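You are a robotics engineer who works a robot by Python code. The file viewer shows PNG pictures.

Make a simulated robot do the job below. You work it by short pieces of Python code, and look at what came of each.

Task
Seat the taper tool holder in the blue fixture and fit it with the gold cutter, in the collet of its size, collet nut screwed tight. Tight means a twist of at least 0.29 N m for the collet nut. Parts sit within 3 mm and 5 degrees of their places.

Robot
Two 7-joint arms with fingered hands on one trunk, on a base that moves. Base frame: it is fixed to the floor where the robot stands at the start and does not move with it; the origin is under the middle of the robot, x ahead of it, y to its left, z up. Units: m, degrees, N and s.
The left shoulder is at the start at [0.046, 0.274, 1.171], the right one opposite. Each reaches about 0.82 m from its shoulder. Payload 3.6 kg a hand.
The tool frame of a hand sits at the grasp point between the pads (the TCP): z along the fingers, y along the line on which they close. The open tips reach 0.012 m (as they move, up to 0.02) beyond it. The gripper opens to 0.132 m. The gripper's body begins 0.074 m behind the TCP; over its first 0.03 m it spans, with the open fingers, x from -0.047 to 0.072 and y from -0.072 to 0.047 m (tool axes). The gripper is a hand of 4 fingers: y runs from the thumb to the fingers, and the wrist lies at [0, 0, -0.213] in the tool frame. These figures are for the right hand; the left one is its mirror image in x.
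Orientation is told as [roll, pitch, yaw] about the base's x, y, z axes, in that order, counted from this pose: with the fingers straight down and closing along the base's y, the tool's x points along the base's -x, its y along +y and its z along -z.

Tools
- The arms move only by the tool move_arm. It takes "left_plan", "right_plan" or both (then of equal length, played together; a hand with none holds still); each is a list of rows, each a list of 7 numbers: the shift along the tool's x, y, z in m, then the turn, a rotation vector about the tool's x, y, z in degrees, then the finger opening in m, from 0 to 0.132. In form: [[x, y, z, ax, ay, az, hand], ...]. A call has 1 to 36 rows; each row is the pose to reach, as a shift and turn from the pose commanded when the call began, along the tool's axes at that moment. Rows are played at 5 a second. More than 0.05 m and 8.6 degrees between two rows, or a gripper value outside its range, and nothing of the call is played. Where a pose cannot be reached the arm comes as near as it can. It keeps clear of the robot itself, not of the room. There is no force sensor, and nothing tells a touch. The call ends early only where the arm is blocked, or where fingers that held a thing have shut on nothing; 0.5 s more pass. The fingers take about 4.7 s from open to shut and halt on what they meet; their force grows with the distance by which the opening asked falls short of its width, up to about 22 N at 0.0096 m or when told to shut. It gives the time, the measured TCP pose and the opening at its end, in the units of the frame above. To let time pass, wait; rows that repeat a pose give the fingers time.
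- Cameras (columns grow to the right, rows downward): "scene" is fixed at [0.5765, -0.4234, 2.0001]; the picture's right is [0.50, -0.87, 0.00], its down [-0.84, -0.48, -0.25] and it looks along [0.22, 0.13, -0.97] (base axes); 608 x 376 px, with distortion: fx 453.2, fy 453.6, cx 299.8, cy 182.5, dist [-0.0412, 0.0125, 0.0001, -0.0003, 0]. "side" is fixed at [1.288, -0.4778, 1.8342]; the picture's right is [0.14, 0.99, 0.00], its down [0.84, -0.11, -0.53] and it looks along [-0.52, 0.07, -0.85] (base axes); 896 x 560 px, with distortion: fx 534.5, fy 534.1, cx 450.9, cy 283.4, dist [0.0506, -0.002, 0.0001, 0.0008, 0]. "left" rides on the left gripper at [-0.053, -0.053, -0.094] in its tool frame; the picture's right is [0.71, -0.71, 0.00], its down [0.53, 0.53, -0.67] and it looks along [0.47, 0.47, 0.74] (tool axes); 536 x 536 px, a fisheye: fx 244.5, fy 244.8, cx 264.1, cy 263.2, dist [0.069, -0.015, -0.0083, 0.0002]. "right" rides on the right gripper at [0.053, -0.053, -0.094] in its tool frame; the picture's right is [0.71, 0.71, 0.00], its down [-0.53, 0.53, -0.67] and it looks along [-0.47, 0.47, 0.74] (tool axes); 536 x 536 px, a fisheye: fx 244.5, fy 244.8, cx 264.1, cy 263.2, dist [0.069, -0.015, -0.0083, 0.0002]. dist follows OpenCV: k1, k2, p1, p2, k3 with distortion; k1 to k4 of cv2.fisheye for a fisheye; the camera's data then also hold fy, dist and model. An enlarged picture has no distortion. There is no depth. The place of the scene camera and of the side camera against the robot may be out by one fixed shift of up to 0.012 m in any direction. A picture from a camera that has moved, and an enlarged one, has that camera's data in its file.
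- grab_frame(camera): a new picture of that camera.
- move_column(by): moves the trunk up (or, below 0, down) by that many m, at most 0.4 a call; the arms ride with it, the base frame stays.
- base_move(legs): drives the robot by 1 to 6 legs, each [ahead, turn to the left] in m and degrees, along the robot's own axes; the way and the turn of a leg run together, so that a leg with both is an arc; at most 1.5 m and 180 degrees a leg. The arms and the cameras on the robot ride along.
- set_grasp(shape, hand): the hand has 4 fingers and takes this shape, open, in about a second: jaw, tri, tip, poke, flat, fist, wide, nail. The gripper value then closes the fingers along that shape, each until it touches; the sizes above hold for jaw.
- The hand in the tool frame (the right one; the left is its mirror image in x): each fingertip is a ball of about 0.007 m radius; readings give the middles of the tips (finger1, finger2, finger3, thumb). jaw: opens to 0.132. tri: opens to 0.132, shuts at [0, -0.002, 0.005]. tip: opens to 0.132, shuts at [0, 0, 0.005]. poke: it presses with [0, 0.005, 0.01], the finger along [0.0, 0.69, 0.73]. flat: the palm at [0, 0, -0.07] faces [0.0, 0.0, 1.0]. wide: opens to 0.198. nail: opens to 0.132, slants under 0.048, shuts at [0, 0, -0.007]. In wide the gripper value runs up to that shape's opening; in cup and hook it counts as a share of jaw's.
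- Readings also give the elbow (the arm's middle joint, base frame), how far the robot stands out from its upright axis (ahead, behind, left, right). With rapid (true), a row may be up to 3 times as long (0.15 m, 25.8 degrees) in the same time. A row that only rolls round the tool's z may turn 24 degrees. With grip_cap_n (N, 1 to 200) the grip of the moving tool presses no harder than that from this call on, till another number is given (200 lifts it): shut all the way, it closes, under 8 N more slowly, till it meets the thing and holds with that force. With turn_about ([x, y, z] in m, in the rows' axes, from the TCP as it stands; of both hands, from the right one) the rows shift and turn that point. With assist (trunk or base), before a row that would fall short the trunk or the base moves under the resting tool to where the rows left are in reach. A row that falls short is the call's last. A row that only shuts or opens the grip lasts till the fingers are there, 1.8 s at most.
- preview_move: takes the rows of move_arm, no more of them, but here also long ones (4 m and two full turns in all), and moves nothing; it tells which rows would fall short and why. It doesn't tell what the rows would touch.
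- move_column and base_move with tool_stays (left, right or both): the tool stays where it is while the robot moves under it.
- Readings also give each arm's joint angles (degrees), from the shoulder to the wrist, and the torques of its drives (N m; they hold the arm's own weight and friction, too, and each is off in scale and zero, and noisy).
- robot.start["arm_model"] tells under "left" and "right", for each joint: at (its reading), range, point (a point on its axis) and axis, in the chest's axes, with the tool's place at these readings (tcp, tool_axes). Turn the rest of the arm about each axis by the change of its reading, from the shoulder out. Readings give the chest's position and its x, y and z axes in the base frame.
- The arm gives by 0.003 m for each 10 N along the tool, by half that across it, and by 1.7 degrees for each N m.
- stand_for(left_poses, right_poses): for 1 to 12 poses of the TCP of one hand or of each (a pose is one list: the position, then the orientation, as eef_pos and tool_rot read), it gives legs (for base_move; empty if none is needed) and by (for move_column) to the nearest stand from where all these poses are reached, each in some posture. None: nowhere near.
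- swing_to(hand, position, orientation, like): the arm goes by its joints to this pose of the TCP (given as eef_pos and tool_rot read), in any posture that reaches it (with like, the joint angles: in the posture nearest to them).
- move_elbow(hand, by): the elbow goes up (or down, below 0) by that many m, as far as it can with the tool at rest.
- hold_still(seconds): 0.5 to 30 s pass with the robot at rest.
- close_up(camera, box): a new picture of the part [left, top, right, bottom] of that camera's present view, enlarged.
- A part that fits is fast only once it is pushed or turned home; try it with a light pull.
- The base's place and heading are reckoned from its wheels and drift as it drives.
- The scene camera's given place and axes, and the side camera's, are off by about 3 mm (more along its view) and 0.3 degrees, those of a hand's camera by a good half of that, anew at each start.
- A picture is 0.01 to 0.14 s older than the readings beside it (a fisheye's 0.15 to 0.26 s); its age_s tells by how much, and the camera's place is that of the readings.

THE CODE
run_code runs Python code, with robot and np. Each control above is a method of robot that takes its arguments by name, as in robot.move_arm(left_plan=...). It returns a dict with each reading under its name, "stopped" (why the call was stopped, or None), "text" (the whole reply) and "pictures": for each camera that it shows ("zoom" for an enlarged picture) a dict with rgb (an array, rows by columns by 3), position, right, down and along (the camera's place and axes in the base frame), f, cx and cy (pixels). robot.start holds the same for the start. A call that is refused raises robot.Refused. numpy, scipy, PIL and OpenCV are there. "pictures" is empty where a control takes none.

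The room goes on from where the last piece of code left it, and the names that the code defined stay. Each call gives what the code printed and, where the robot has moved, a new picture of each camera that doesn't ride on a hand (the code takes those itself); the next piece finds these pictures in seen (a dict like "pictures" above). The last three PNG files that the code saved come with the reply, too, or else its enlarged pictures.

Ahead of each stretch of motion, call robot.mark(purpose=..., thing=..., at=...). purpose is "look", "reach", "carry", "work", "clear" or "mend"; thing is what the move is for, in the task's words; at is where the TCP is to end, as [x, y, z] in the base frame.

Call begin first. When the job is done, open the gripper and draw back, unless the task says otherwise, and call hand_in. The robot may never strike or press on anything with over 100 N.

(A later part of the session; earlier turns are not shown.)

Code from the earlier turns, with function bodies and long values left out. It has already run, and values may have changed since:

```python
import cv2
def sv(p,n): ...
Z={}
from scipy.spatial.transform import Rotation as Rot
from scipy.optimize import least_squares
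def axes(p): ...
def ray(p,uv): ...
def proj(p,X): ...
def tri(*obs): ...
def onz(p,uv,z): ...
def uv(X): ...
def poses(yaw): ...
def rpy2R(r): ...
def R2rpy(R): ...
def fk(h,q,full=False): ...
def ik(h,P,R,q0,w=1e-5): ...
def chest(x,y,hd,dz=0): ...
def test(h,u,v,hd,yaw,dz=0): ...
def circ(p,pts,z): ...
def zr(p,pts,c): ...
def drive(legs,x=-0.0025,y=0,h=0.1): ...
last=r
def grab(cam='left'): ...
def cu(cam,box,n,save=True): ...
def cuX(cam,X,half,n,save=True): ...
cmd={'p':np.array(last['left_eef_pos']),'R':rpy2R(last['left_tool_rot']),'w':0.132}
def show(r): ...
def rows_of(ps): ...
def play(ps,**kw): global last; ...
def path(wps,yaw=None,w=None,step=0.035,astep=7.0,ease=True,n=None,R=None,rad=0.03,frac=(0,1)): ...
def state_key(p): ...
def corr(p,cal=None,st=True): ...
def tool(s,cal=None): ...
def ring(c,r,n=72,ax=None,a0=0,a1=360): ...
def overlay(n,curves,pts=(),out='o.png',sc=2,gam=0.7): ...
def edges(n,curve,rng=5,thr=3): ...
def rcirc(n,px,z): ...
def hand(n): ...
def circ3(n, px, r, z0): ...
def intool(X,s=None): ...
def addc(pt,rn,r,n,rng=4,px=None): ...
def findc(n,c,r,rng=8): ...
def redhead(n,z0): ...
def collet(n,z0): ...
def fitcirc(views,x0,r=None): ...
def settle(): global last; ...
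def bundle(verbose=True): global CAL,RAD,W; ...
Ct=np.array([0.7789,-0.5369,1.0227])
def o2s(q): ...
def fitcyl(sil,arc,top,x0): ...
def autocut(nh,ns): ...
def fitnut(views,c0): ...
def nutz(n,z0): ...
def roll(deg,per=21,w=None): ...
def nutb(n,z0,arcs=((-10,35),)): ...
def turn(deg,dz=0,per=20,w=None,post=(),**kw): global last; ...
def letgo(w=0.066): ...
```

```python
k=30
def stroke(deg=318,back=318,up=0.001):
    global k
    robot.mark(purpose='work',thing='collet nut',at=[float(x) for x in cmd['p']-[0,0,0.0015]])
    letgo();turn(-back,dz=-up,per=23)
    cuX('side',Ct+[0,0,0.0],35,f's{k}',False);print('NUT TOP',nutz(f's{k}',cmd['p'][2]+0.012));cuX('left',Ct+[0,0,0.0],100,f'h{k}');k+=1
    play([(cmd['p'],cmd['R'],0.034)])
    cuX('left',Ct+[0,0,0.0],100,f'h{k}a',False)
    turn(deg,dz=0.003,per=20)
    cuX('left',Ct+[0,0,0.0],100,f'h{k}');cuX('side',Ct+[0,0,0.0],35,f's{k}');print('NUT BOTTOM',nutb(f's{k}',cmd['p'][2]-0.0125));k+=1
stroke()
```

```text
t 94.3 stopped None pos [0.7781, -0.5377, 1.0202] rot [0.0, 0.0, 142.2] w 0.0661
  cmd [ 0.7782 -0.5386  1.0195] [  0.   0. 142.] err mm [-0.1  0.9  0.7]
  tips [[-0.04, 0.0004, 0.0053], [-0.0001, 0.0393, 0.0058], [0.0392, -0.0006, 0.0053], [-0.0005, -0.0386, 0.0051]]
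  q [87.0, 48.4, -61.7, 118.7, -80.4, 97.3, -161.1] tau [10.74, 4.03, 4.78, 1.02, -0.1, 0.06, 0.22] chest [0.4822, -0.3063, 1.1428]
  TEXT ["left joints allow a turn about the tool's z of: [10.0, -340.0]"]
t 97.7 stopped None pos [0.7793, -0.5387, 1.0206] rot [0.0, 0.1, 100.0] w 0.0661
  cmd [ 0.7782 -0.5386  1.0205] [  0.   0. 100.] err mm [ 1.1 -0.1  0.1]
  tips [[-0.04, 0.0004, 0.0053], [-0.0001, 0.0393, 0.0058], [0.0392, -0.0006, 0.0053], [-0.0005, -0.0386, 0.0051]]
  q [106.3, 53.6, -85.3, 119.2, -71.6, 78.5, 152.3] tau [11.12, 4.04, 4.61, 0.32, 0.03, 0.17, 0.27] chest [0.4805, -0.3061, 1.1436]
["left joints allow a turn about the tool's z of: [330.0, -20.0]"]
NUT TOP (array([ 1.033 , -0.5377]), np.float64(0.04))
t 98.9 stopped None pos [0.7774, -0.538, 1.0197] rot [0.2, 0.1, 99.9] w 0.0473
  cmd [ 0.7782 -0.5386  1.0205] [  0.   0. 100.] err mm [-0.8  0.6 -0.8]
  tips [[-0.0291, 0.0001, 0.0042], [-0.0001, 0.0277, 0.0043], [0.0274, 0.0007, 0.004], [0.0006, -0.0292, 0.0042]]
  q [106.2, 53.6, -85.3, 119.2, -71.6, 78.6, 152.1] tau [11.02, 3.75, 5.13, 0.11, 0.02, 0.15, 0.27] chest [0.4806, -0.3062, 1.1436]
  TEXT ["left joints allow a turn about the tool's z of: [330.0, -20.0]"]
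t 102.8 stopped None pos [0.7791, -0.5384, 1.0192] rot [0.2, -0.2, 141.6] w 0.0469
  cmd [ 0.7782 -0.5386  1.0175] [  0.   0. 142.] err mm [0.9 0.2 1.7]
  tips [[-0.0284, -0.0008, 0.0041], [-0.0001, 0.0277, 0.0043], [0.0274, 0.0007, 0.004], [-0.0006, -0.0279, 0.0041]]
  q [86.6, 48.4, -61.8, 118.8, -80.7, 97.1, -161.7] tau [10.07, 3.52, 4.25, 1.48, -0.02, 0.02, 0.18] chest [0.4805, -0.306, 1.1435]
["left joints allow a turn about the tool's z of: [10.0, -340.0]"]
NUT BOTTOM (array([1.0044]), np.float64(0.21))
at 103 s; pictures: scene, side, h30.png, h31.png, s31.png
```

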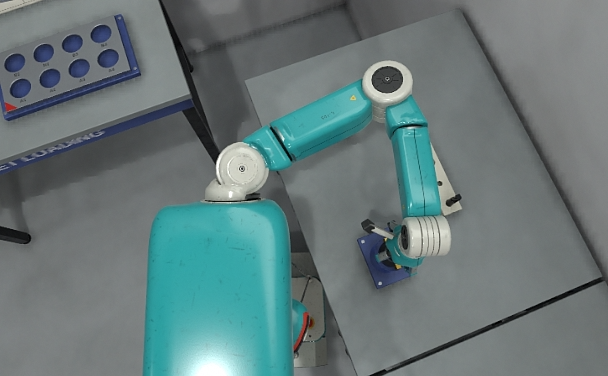

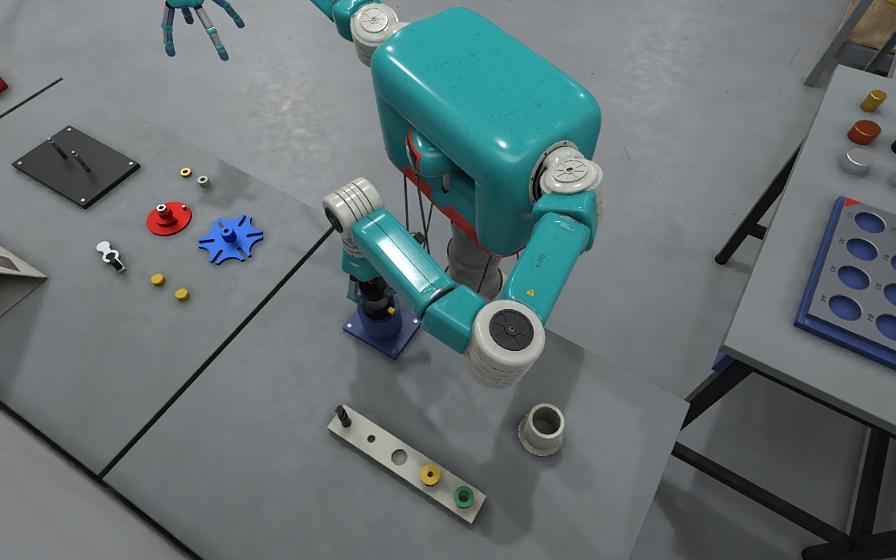

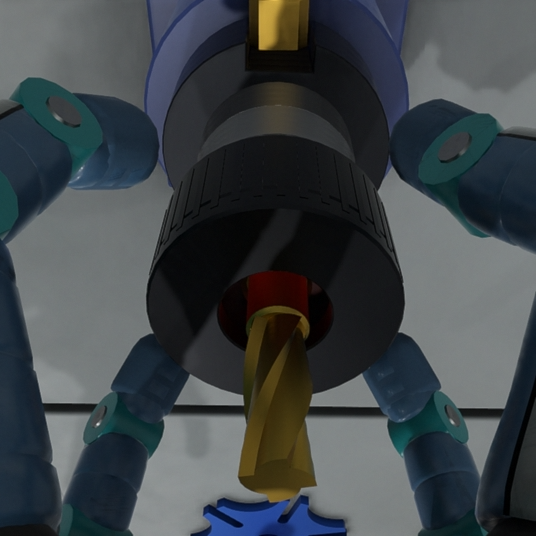

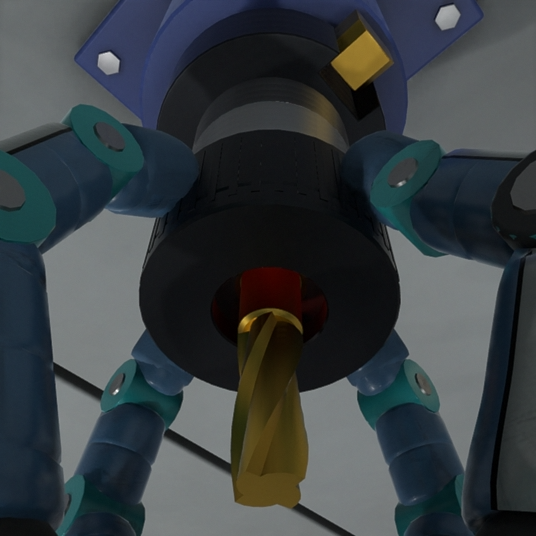

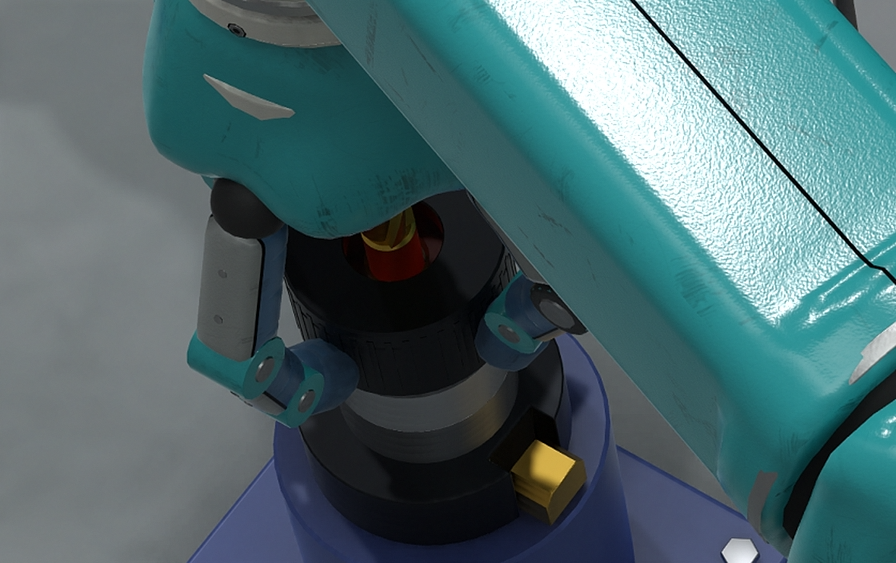

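```python
stroke(up=0.0015)
```

```text
t 104.0 stopped None pos [0.7786, -0.5384, 1.0178] rot [0.1, -0.2, 142.1] w 0.0665
  cmd [ 0.7782 -0.5386  1.0175] [  0.   0. 142.] err mm [0.4 0.2 0.3]
  tips [[-0.0394, 0.0004, 0.0043], [0.0006, 0.0396, 0.0048], [0.0387, 0.0003, 0.0047], [0.0003, -0.0388, 0.0043]]
  q [86.5, 48.4, -61.9, 118.8, -80.8, 97.0, -161.4] tau [11.29, 4.93, 5.0, 1.33, -0.04, 0.12, 0.27] chest [0.4805, -0.3062, 1.1435]
  TEXT ["left joints allow a turn about the tool's z of: [10.0, -340.0]"]
t 107.5 stopped None pos [0.7783, -0.5374, 1.0202] rot [0.1, 0.0, 100.2] w 0.0659
  cmd [ 0.7782 -0.5386  1.019 ] [  0.   0. 100.] err mm [0.1 1.2 1.2]
  tips [[-0.0397, -0.0004, 0.0063], [0.0006, 0.0396, 0.0048], [0.0387, 0.0003, 0.0047], [0.0003, -0.0402, 0.0067]]
  q [106.5, 53.5, -85.7, 119.1, -71.5, 78.4, 152.1] tau [10.03, 3.87, 4.73, 0.75, -0.16, 0.06, 0.22] chest [0.4805, -0.3062, 1.1435]
["left joints allow a turn about the tool's z of: [330.0, -20.0]"]
NUT TOP (array([ 1.0317, -0.5376]), np.float64(0.03))
t 109.1 stopped None pos [0.7787, -0.5375, 1.0183] rot [0.1, -0.1, 100.0] w 0.0454
  cmd [ 0.7782 -0.5386  1.019 ] [  0.   0. 100.] err mm [ 0.5  1.1 -0.7]
  tips [[-0.0278, -0.0001, 0.0047], [-0.0002, 0.0287, 0.005], [0.0283, 0.0004, 0.0051], [0.0001, -0.0278, 0.0048]]
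  q [106.4, 53.4, -85.8, 119.2, -71.6, 78.3, 152.1] tau [13.19, 4.15, 7.1, -0.28, 0.15, -0.13, 0.15] chest [0.4821, -0.3054, 1.1437]
  TEXT ["left joints allow a turn about the tool's z of: [330.0, -20.0]"]
t 113.0 stopped None pos [0.7787, -0.5372, 1.0159] rot [-0.1, -0.1, 141.9] w 0.0454
  cmd [ 0.7782 -0.5386  1.016 ] [  0.   0. 142.] err mm [ 0.5  1.4 -0.1]
  tips [[-0.0278, -0.0001, 0.0047], [-0.0002, 0.0287, 0.005], [0.0283, 0.0004, 0.0051], [0.0001, -0.0278, 0.0048]]
  q [86.2, 48.0, -61.5, 118.8, -81.0, 97.7, -161.3] tau [12.12, 3.28, 6.2, 1.15, -0.1, -0.48, 0.19] chest [0.482, -0.3052, 1.1432]
["left joints allow a turn about the tool's z of: [10.0, -340.0]"]
NUT BOTTOM (array([1.0041]), np.float64(0.1))
at 113 s; pictures: scene, side, h32.png, h33.png, s33.png
```

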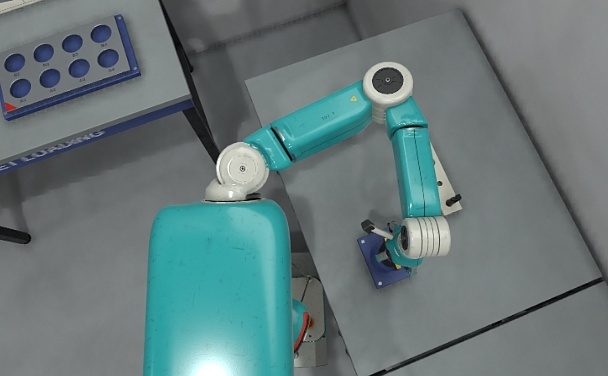

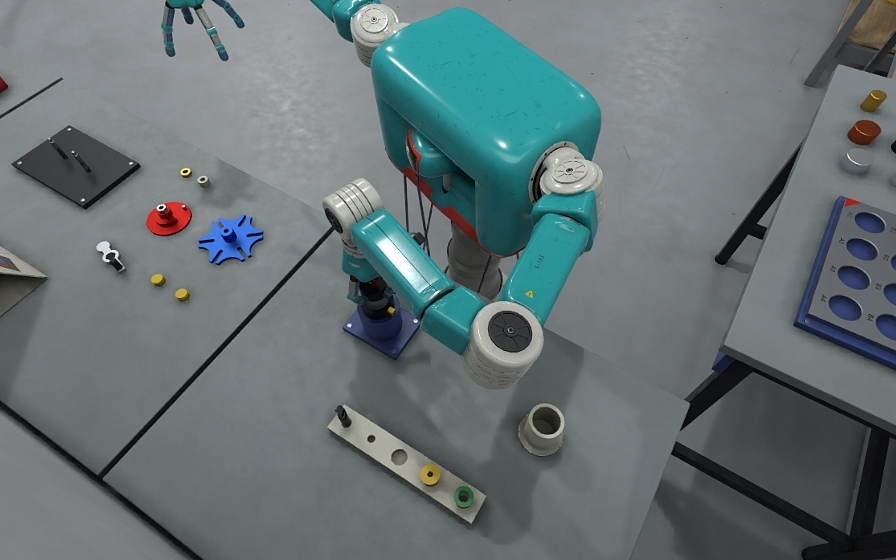

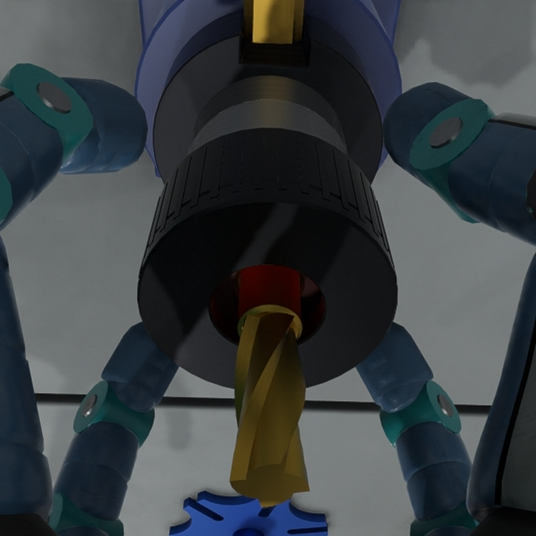

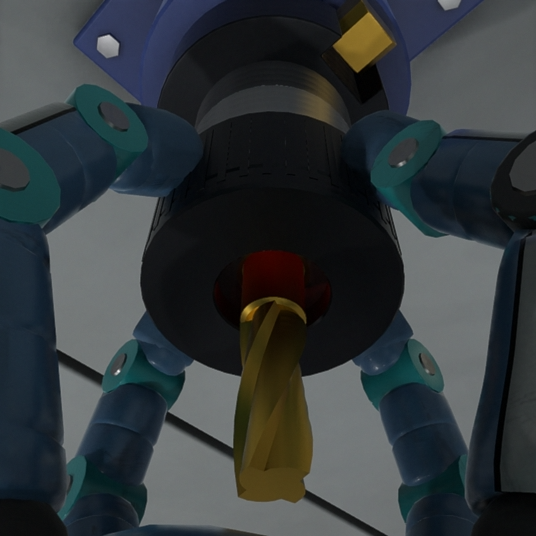

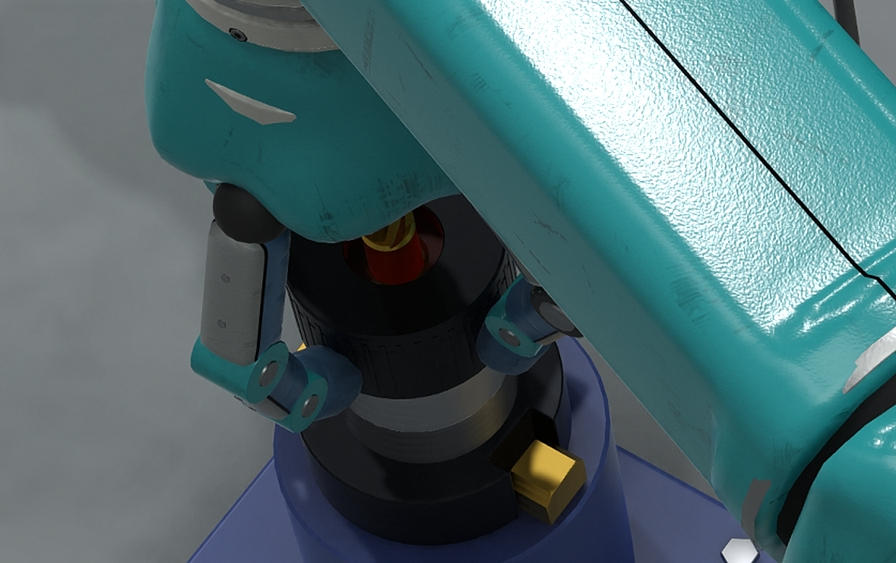

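```python
stroke(up=0.002)
```

```text
t 114.8 stopped None pos [0.7782, -0.5381, 1.0156] rot [-0.2, -0.2, 142.1] w 0.066
  cmd [ 0.7782 -0.5386  1.016 ] [  0.   0. 142.] err mm [ 0.   0.5 -0.4]
  tips [[-0.0389, -0.0012, 0.0046], [-0.0004, 0.0393, 0.0048], [0.039, 0.0, 0.005], [0.0003, -0.0395, 0.0055]]
  q [86.1, 48.1, -61.6, 118.9, -81.0, 97.5, -161.0] tau [10.9, 4.97, 4.86, 1.54, -0.11, 0.06, 0.21] chest [0.4816, -0.3053, 1.1432]
  TEXT ["left joints allow a turn about the tool's z of: [10.0, -340.0]"]
t 118.2 stopped None pos [0.7785, -0.5381, 1.0179] rot [0.0, 0.0, 100.0] w 0.066
  cmd [ 0.7782 -0.5386  1.018 ] [  0.   0. 100.] err mm [ 0.3  0.5 -0.1]
  tips [[-0.0389, -0.0012, 0.0046], [-0.0004, 0.0393, 0.0048], [0.039, 0.0, 0.005], [0.0003, -0.0395, 0.0055]]
  q [105.6, 53.5, -84.8, 119.4, -72.2, 78.8, 152.6] tau [10.85, 4.06, 4.64, 0.56, -0.09, 0.12, 0.21] chest [0.4819, -0.3054, 1.1436]
["left joints allow a turn about the tool's z of: [330.0, -20.0]"]
NUT TOP (array([ 1.0303, -0.5377]), np.float64(0.03))
t 119.8 stopped None pos [0.7789, -0.5382, 1.0174] rot [0.0, 0.2, 99.7] w 0.0478
  cmd [ 0.7782 -0.5386  1.018 ] [  0.   0. 100.] err mm [ 0.7  0.4 -0.6]
  tips [[-0.0288, 0.0004, 0.0041], [0.0001, 0.0279, 0.0039], [0.0287, -0.0006, 0.0048], [-0.0001, -0.0289, 0.005]]
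  q [105.6, 53.5, -84.8, 119.4, -72.2, 78.9, 152.3] tau [12.2, 5.03, 6.08, 0.19, 0.25, 0.26, 0.23] chest [0.4822, -0.3056, 1.1436]
  TEXT ["left joints allow a turn about the tool's z of: [330.0, -20.0]"]
t 124.2 stopped None pos [0.7787, -0.5382, 1.0169] rot [-0.2, -0.1, 143.3] w 0.0475
  cmd [ 0.7782 -0.5386  1.015 ] [  0.   0. 142.] err mm [0.5 0.4 1.9]
  tips [[-0.0279, 0.0, 0.0036], [0.0001, 0.0279, 0.0039], [0.0287, -0.0006, 0.0048], [0.0002, -0.0274, 0.0044]]
  q [86.4, 48.2, -62.1, 118.9, -81.1, 97.2, -159.8] tau [9.95, 3.77, 4.08, 2.5, 0.01, -0.14, -0.54] chest [0.4819, -0.3062, 1.1445]
["left joints allow a turn about the tool's z of: [10.0, -340.0]"]
NUT BOTTOM (array([1.0032]), np.float64(0.1))
at 124 s; pictures: scene, side, h34.png, h35.png, s35.png
```

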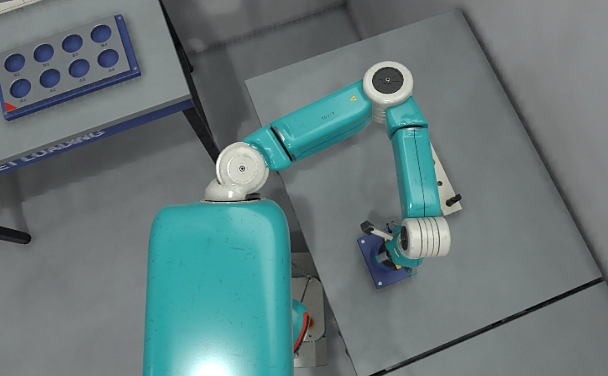

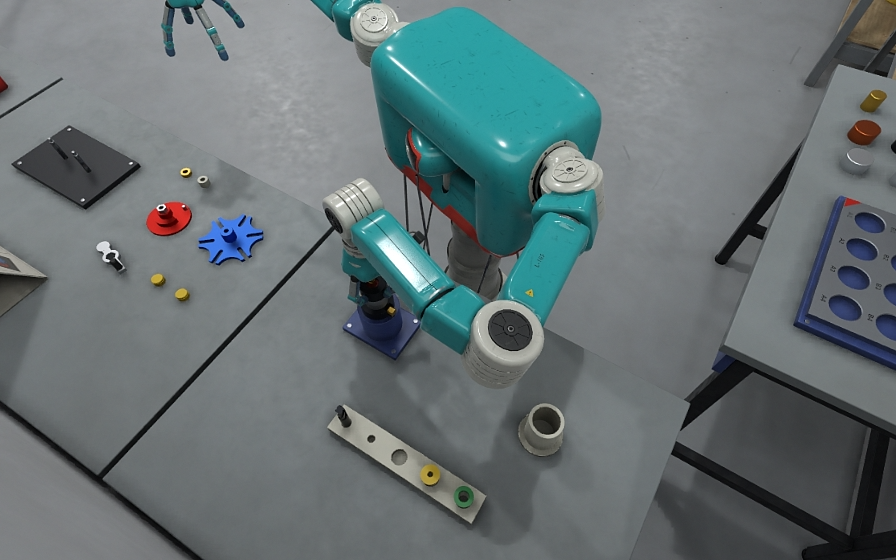

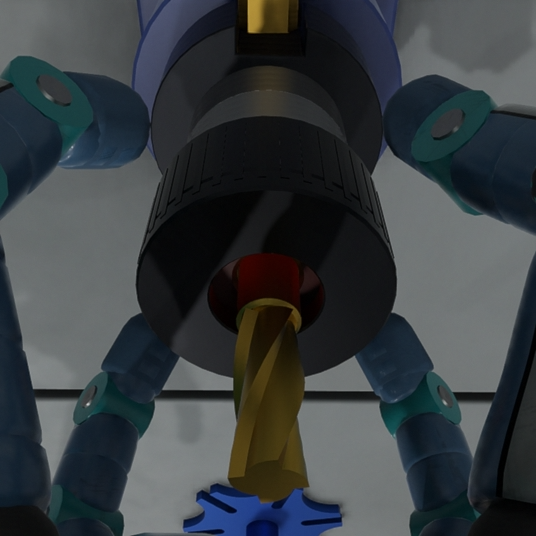

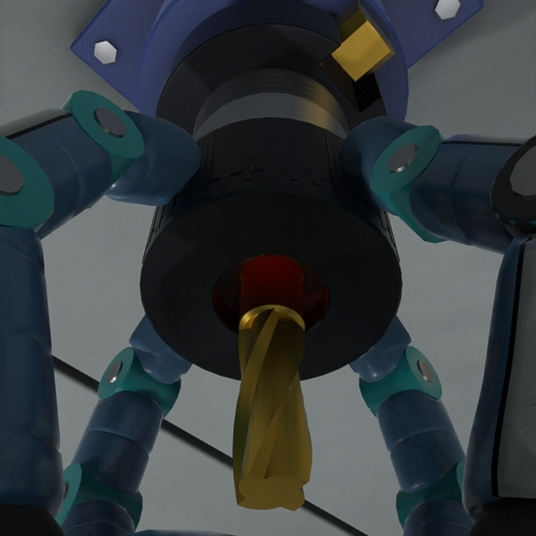

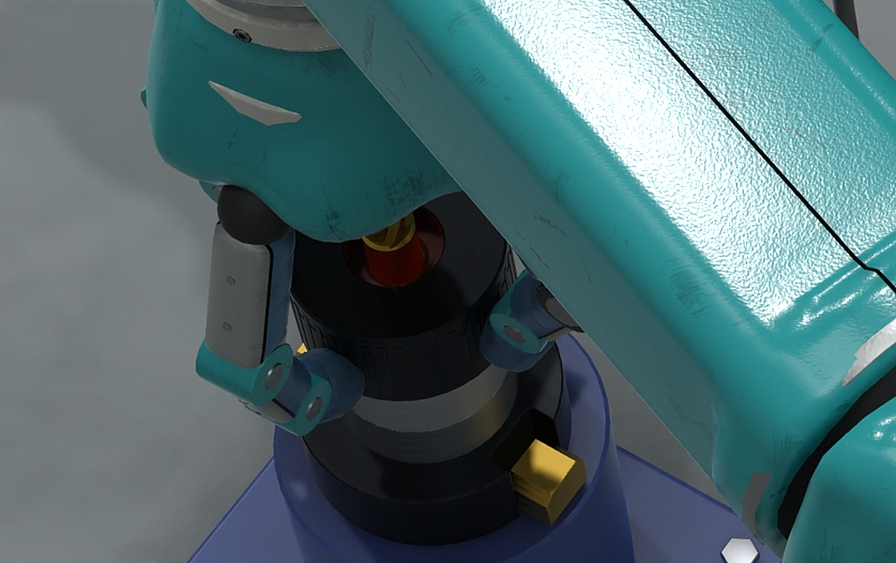

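```python
robot.mark(purpose='clear',thing='collet nut',at=[0.7784,-0.538,1.05])
letgo(0.062)
robot.mark(purpose='work',thing='gold cutter',at=[0.7784,-0.538,1.053])
ps=path([[0.7784,-0.5384,1.05]],step=0.012);ps+=[(ps[-1][0],ps[-1][1],0.060),(ps[-1][0],ps[-1][1],0.022)]
play(ps)
cuX('side',Ct+[0,0,0.01],35,'s40')
play([(cmd['p'],cmd['R'],0.005)],grip_cap_n=3)
if last['left_width']>0.0135: settle()
play(path([cmd['p']+[0,0,0.003]],n=3))
cuX('side',Ct+[0,0,0.01],35,'s41');cuX('left',Ct+[0,0,0.02],100,'h41')
```

```text
t 125.6 stopped None pos [0.7783, -0.5372, 1.0149] rot [-0.2, -0.1, 142.0] w 0.0627
  cmd [ 0.7782 -0.5386  1.015 ] [  0.   0. 142.] err mm [ 0.1  1.4 -0.1]
  tips [[-0.0356, 0.0002, 0.0052], [-0.0001, 0.0372, 0.0051], [0.0382, 0.0002, 0.0049], [-0.0005, -0.0371, 0.0047]]
  q [86.2, 48.1, -62.1, 118.9, -81.2, 97.2, -161.2] tau [11.15, 4.7, 5.02, 1.19, -0.05, 0.11, 0.21] chest [0.4819, -0.3062, 1.1444]
  TEXT ["left joints allow a turn about the tool's z of: [10.0, -340.0]"]
t 128.3 stopped None pos [0.7769, -0.5371, 1.0509] rot [-0.2, -0.1, 142.0] w 0.0219
  cmd [ 0.7784 -0.5384  1.05  ] [  0.   0. 142.] err mm [-1.5  1.3  0.9]
  tips [[-0.0154, 0.0002, 0.0055], [0.0003, 0.017, 0.005], [0.0159, 0.0008, 0.0048], [-0.0001, -0.0175, 0.005]]
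  q [89.6, 48.6, -59.2, 117.1, -76.6, 100.0, -161.4] tau [11.05, 4.52, 4.94, 1.02, -0.07, 0.11, 0.26] chest [0.4819, -0.3062, 1.1444]
  TEXT ["left joints allow a turn about the tool's z of: [10.0, -360.0]"]
t 129.4 stopped None pos [0.7772, -0.5372, 1.0506] rot [-0.2, -0.1, 142.0] w 0.0102
  cmd [ 0.7784 -0.5384  1.05  ] [  0.   0. 142.] err mm [-1.2  1.2  0.6]
  tips [[-0.0108, 0.0001, 0.0045], [-0.0003, 0.0113, 0.0047], [0.0108, -0.0007, 0.0047], [0.0006, -0.0095, 0.0047]]
  q [89.6, 48.6, -59.3, 117.1, -76.6, 100.0, -161.4] tau [11.07, 4.39, 5.17, 1.08, 0.05, 0.1, 0.25] chest [0.482, -0.3063, 1.1444]
  TEXT ["left joints allow a turn about the tool's z of: [10.0, -360.0]"]
t 130.3 stopped None pos [0.7802, -0.537, 1.0531] rot [-0.2, -0.1, 142.0] w 0.0098
  cmd [ 0.7784 -0.5384  1.053 ] [  0.   0. 142.] err mm [1.8 1.4 0.1]
  tips [[-0.0108, 0.0001, 0.0045], [-0.0003, 0.0113, 0.0047], [0.0108, -0.0007, 0.0047], [0.0006, -0.0095, 0.0047]]
  q [89.8, 48.7, -59.1, 117.0, -76.3, 100.2, -161.5] tau [11.73, 4.88, 5.3, 0.85, 0.13, 0.13, 0.22] chest [0.482, -0.3063, 1.1444]
  TEXT ["left joints allow a turn about the tool's z of: [10.0, -360.0]"]
at 130 s; pictures: scene, side, s40.png, s41.png, h41.png
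```

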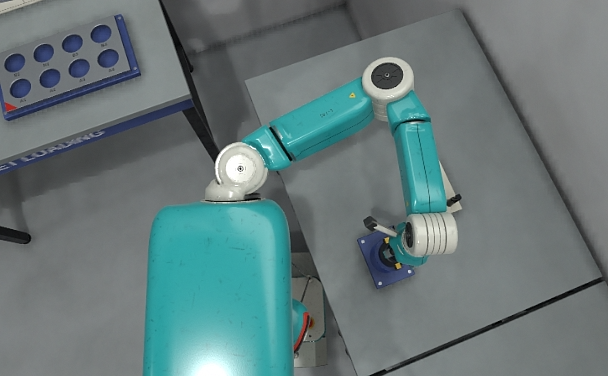

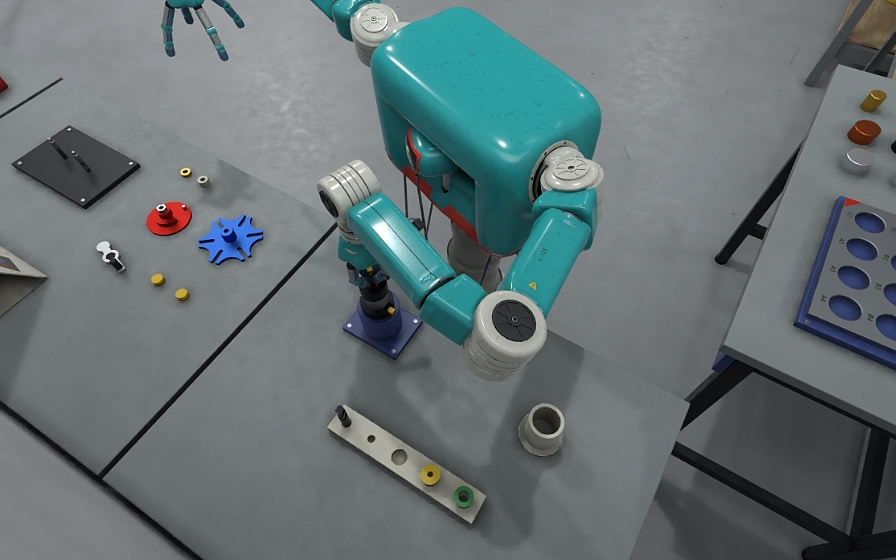

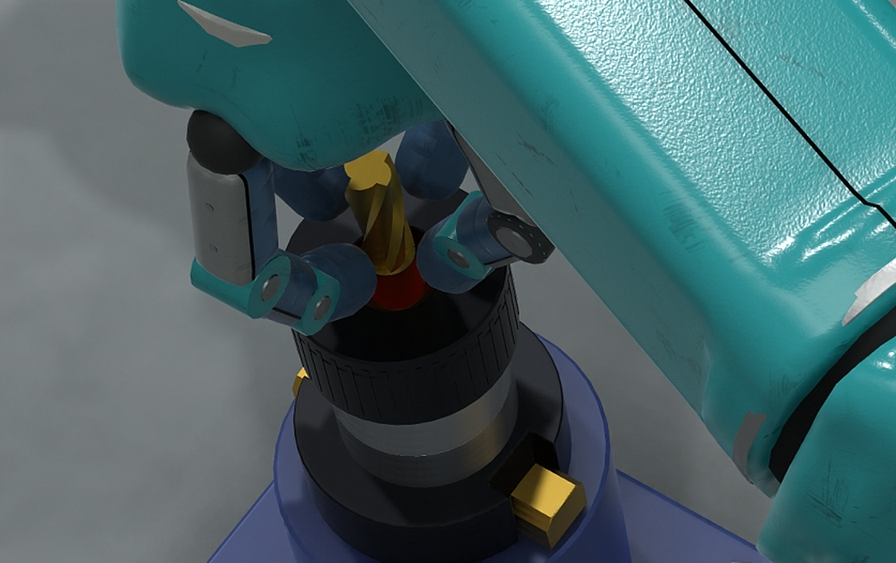

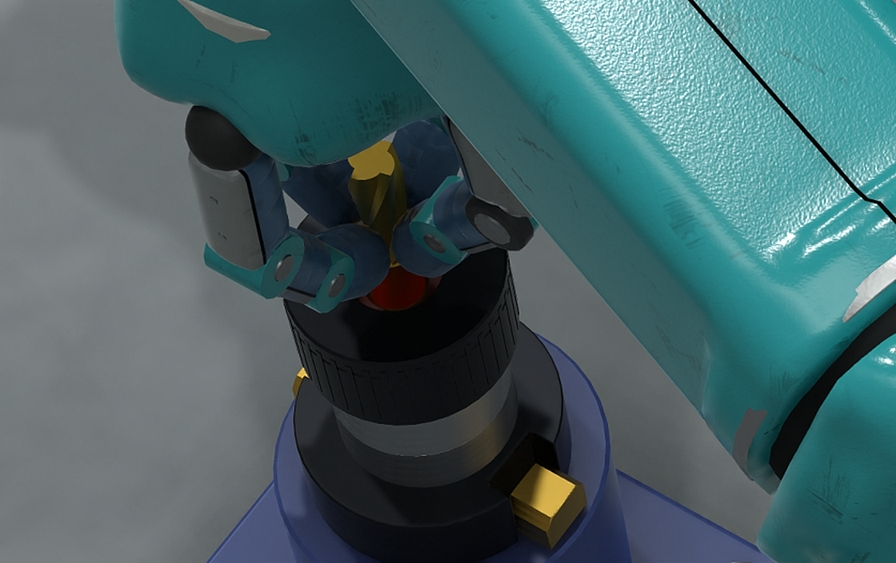

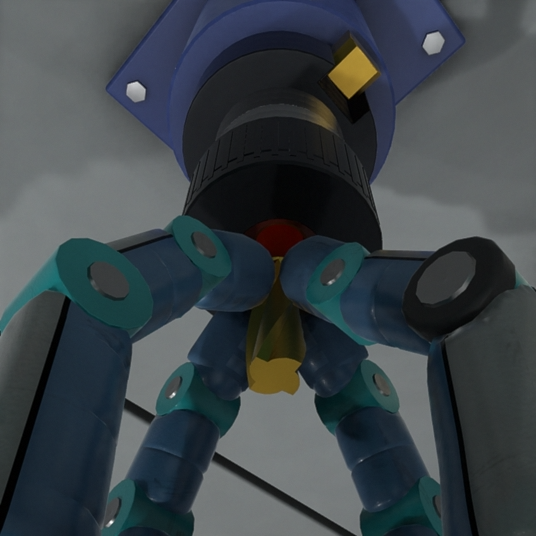

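```python
print('cutter top now',tri((corr(Z['h41']),(274,375)),(corr(Z['s41']),(372,157))))
for n in ['s33','s35','s40','s41']: print(n,nutb(n,1.0035,((-5,35),)))
def unwrap(n,r,z0,z1,a0,a1,c=(0.779,-0.5372)):
    p=corr(Z[n]);A,Zz=np.meshgrid(np.radians(np.arange(a0,a1,0.125)),np.arange(z1,z0,-0.00015))
    q=proj(p,np.c_[c[0]+r*np.cos(A).ravel(),c[1]+r*np.sin(A).ravel(),Zz.ravel()]).astype(np.float32)
    im=cv2.remap(Z[n]['rgb'],q[:,0].reshape(A.shape),q[:,1].reshape(A.shape),cv2.INTER_CUBIC);return np.clip(im*3.5,0,255).astype(np.uint8)
sv(np.vstack([unwrap(n,0.025,0.998,1.032,-60,75) for n in ['s32','s34','s35','s40']]),'o.png')
def crop(n,X,h=110,sc=3):
    q=proj(corr(Z[n]),X)[0];im=cv2.getRectSubPix(Z[n]['rgb'],(h,int(1.8*h)),tuple(map(float,q)));return cv2.resize((255*(im/255.)**0.5).astype(np.uint8),None,fx=sc,fy=sc,interpolation=cv2.INTER_CUBIC)
sv(np.hstack([crop(n,[0.779,-0.5372,1.045],120) for n in ['s19','s35','s40','s41']]),'o2.png')
sv(cv2.resize((255*(Z['h35']['rgb'][170:400,130:410]/255.)**0.45).astype(np.uint8),None,fx=4,fy=4,interpolation=cv2.INTER_CUBIC),'o3.png')
```

```text
cutter top now (array([ 0.7807, -0.5359,  1.0743]), [np.float64(0.95), np.float64(0.95)])
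s33 (array([1.0041]), np.float64(0.09))
s35 (array([1.0033]), np.float64(0.08))
s40 (array([1.0034]), np.float64(0.06))
s41 (array([1.0033]), np.float64(0.08))
at 130 s; pictures: o.png, o2.png, o3.png
```

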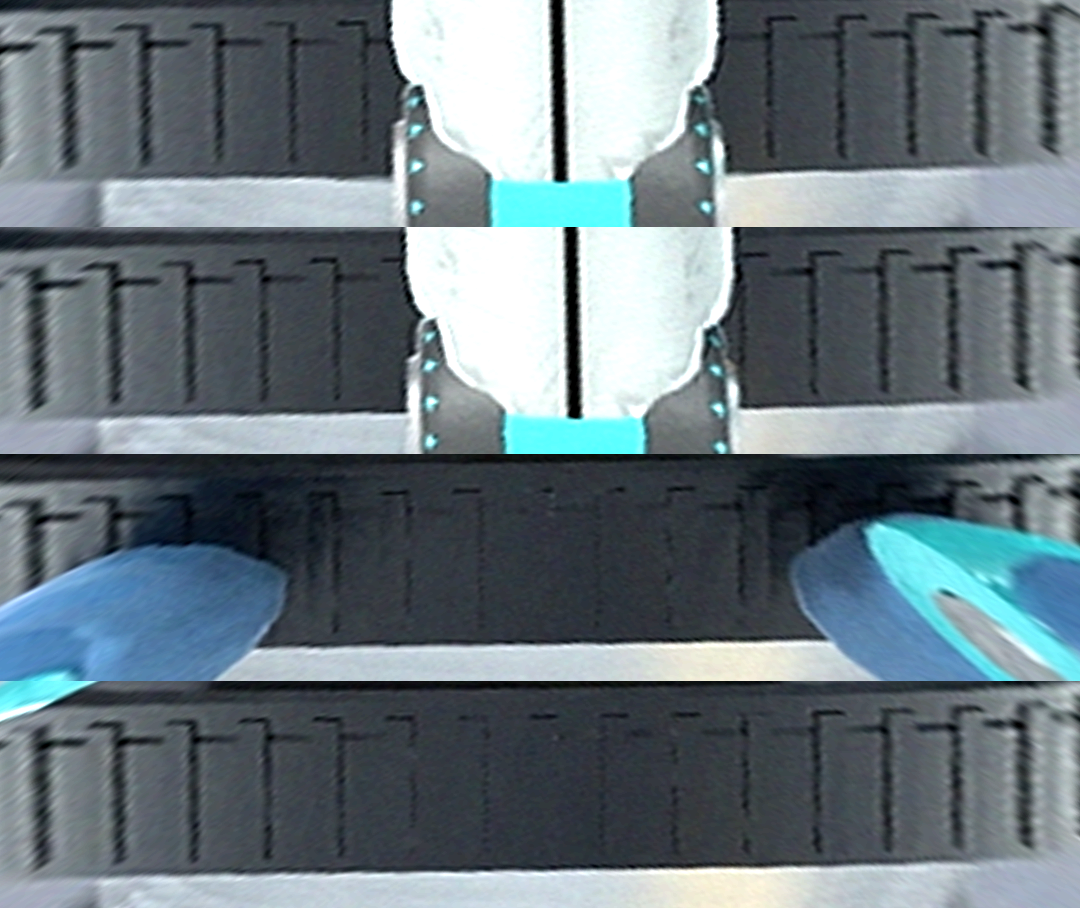

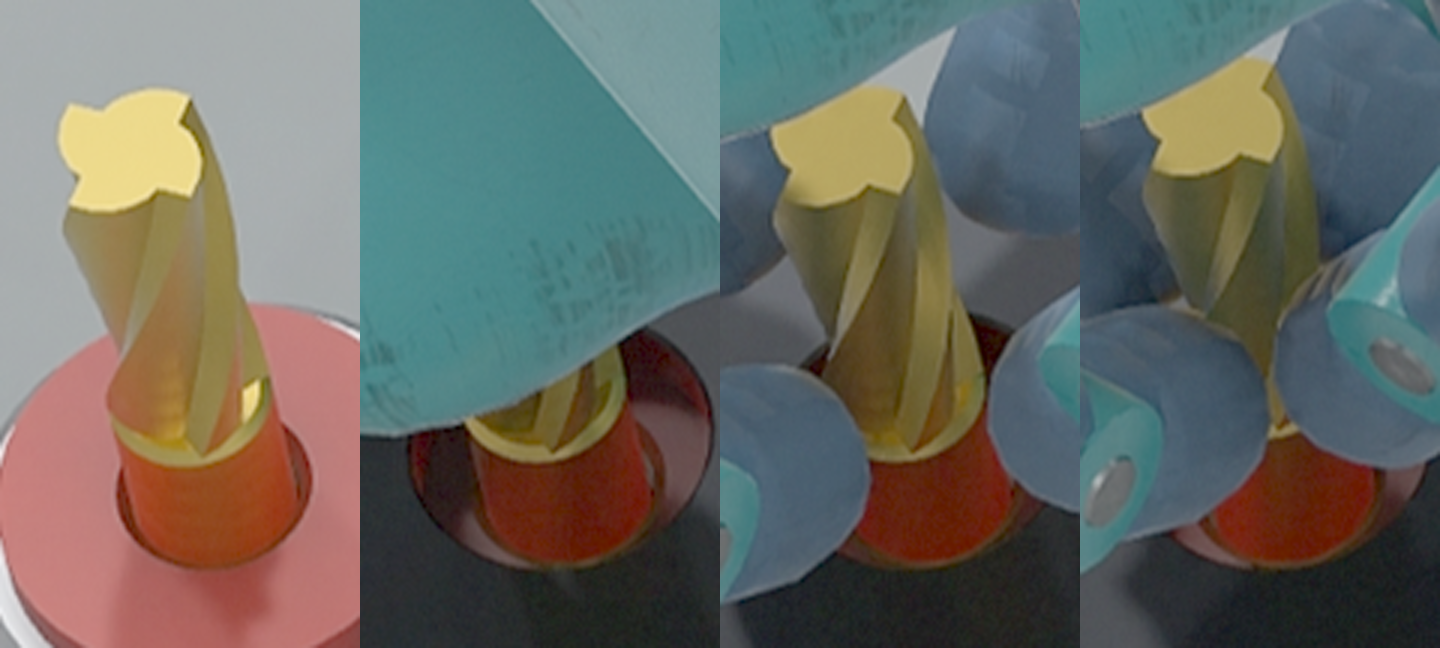

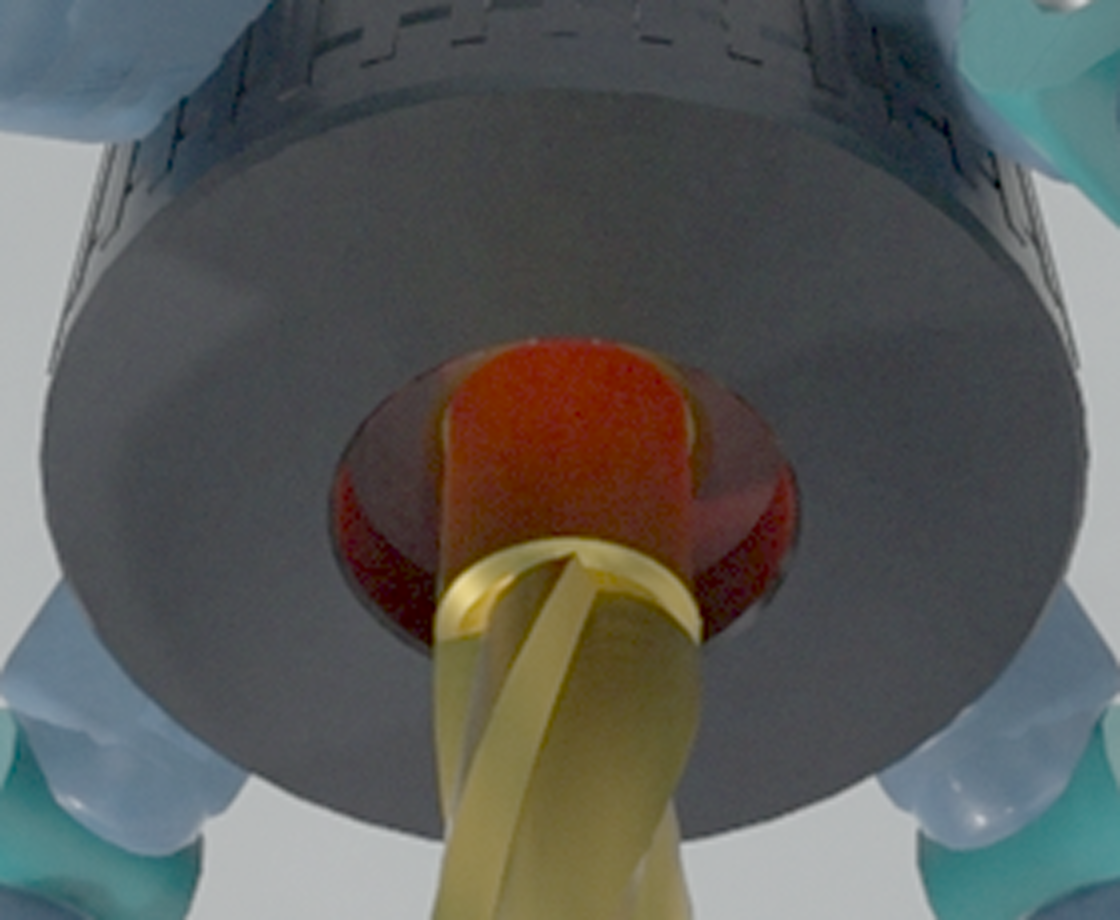

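```python
robot.mark(purpose='work',thing='gold cutter',at=[0.7784,-0.538,1.048])
p0=cmd['p'].copy()
play([(p0,cmd['R'],0.002)]+[(p0-[0,0,z],cmd['R'],0.002) for z in (0.002,0.0045,0.007,0.009)],grip_cap_n=15)
cuX('side',Ct+[0,0,0.01],35,'s42',False);cuX('left',Ct+[0,0,0.02],100,'h42')
sv(np.hstack([crop(n,[0.779,-0.5372,1.045],120) for n in ['s19','s40','s41','s42']]),'o2.png')
```

```text
t 131.8 stopped None pos [0.7789, -0.5396, 1.0488] rot [0.0, 0.1, 142.1] w 0.0092
  cmd [ 0.7784 -0.5384  1.044 ] [  0.   0. 142.] err mm [ 0.5 -1.2  4.8]
  tips [[-0.0092, 0.0, 0.0036], [-0.0005, 0.01, 0.0041], [0.0094, -0.0005, 0.004], [0.0007, -0.0088, 0.004]]
  q [89.3, 48.6, -59.3, 117.3, -77.2, 99.8, -161.4] tau [8.02, 2.96, 2.06, 1.74, 0.15, -0.06, 0.23] chest [0.4816, -0.3059, 1.1445]
  TEXT ["left joints allow a turn about the tool's z of: [10.0, -360.0]"]
at 132 s; pictures: scene, side, h42.png, o2.png
```

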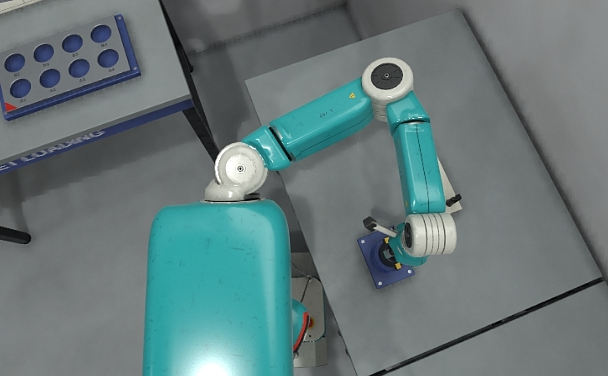

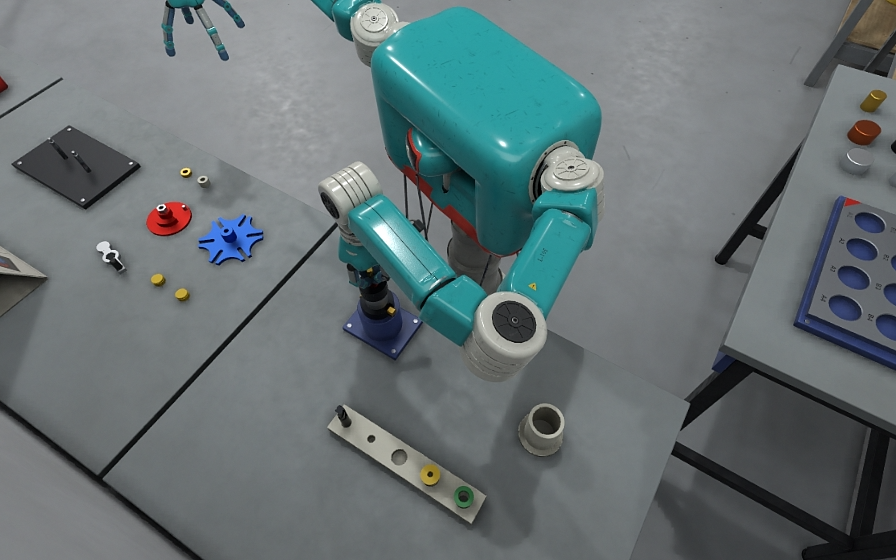

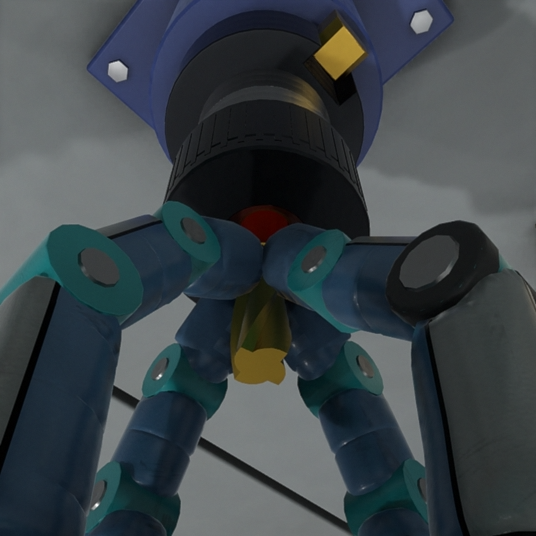

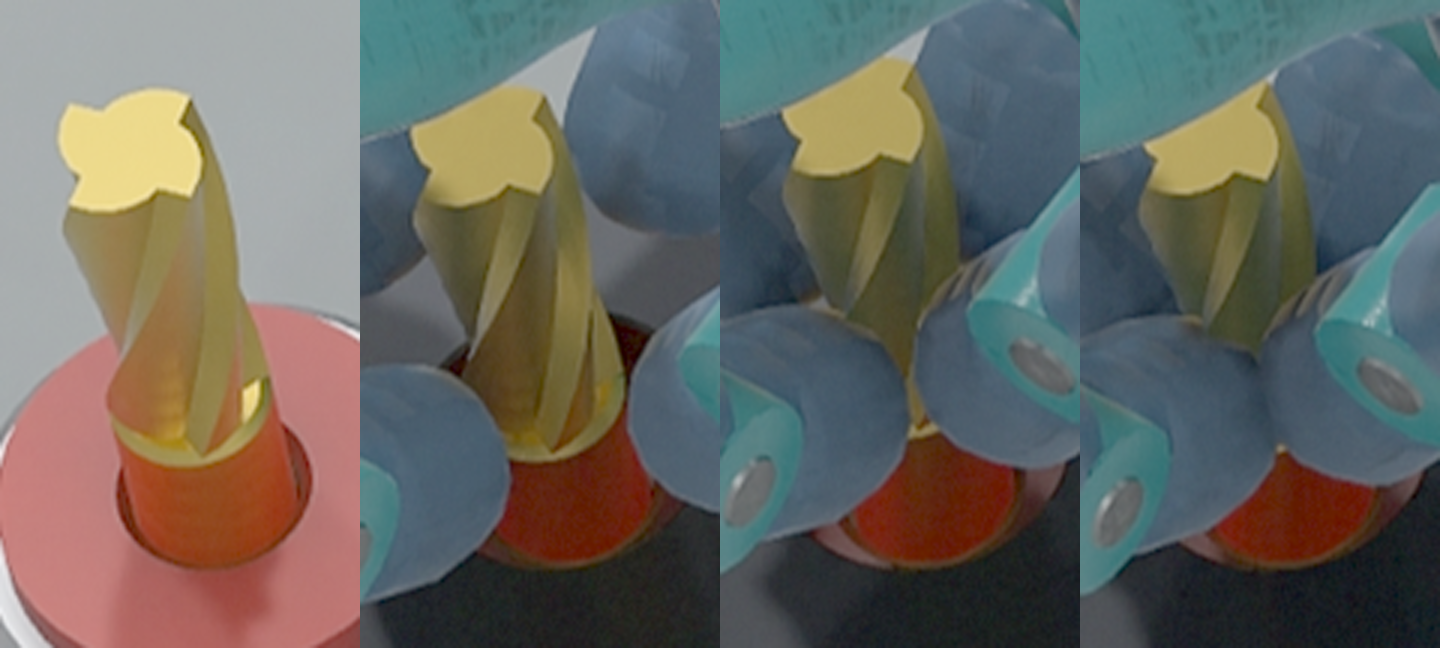

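```python
def s_at(n,xy):
    q=proj(corr(Z[n]),[0.779,-0.5372,1.045])[0];return (q[0]+(xy[0]-179.5)/3,q[1]+(xy[1]-323.5)/3)
print('pressed',tri((corr(Z['h42']),(260,366)),(corr(Z['s42']),s_at('s42',(128,133)))))
play(path([[0.7784,-0.5384,1.0505]],n=3));settle()
cuX('side',Ct+[0,0,0.01],35,'s43');cuX('left',Ct+[0,0,0.02],100,'h43')
sv(np.hstack([crop(n,[0.779,-0.5372,1.045],120) for n in ['s40','s41','s42','s43']]),'o2.png');print(nutb('s43',1.0035,((-5,35),)))
```

```text
pressed (array([ 0.7791, -0.5374,  1.0696]), [np.float64(0.44), np.float64(0.44)])
t 132.9 stopped None pos [0.7787, -0.5377, 1.0494] rot [-0.2, -0.2, 142.0] w 0.0092
  cmd [ 0.7784 -0.5384  1.0505] [  0.   0. 142.] err mm [ 0.3  0.7 -1.1]
  tips [[-0.0103, 0.0005, 0.0037], [-0.0005, 0.01, 0.0041], [0.0097, 0.0003, 0.0045], [0.0007, -0.0088, 0.004]]
  q [89.5, 48.6, -59.2, 117.1, -76.7, 100.1, -161.5] tau [11.11, 4.61, 5.17, 1.05, -0.02, 0.05, 0.23] chest [0.482, -0.3063, 1.1444]
  TEXT ["left joints allow a turn about the tool's z of: [10.0, -360.0]"]
t 133.4 stopped None pos [0.7787, -0.5377, 1.0494] rot [-0.2, -0.2, 142.0] w 0.0092
  cmd [ 0.7784 -0.5384  1.0505] [  0.   0. 142.] err mm [ 0.3  0.7 -1.1]
  tips [[-0.0103, 0.0005, 0.0037], [-0.0005, 0.01, 0.0041], [0.0097, 0.0003, 0.0045], [0.0007, -0.0088, 0.004]]
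  q [89.5, 48.6, -59.2, 117.1, -76.7, 100.1, -161.5] tau [11.38, 4.78, 5.09, 0.94, -0.01, 0.06, 0.22] chest [0.482, -0.3063, 1.1444]
(array([1.0033]), np.float64(0.1))
at 133 s; pictures: scene, side, s43.png, h43.png, o2.png
```

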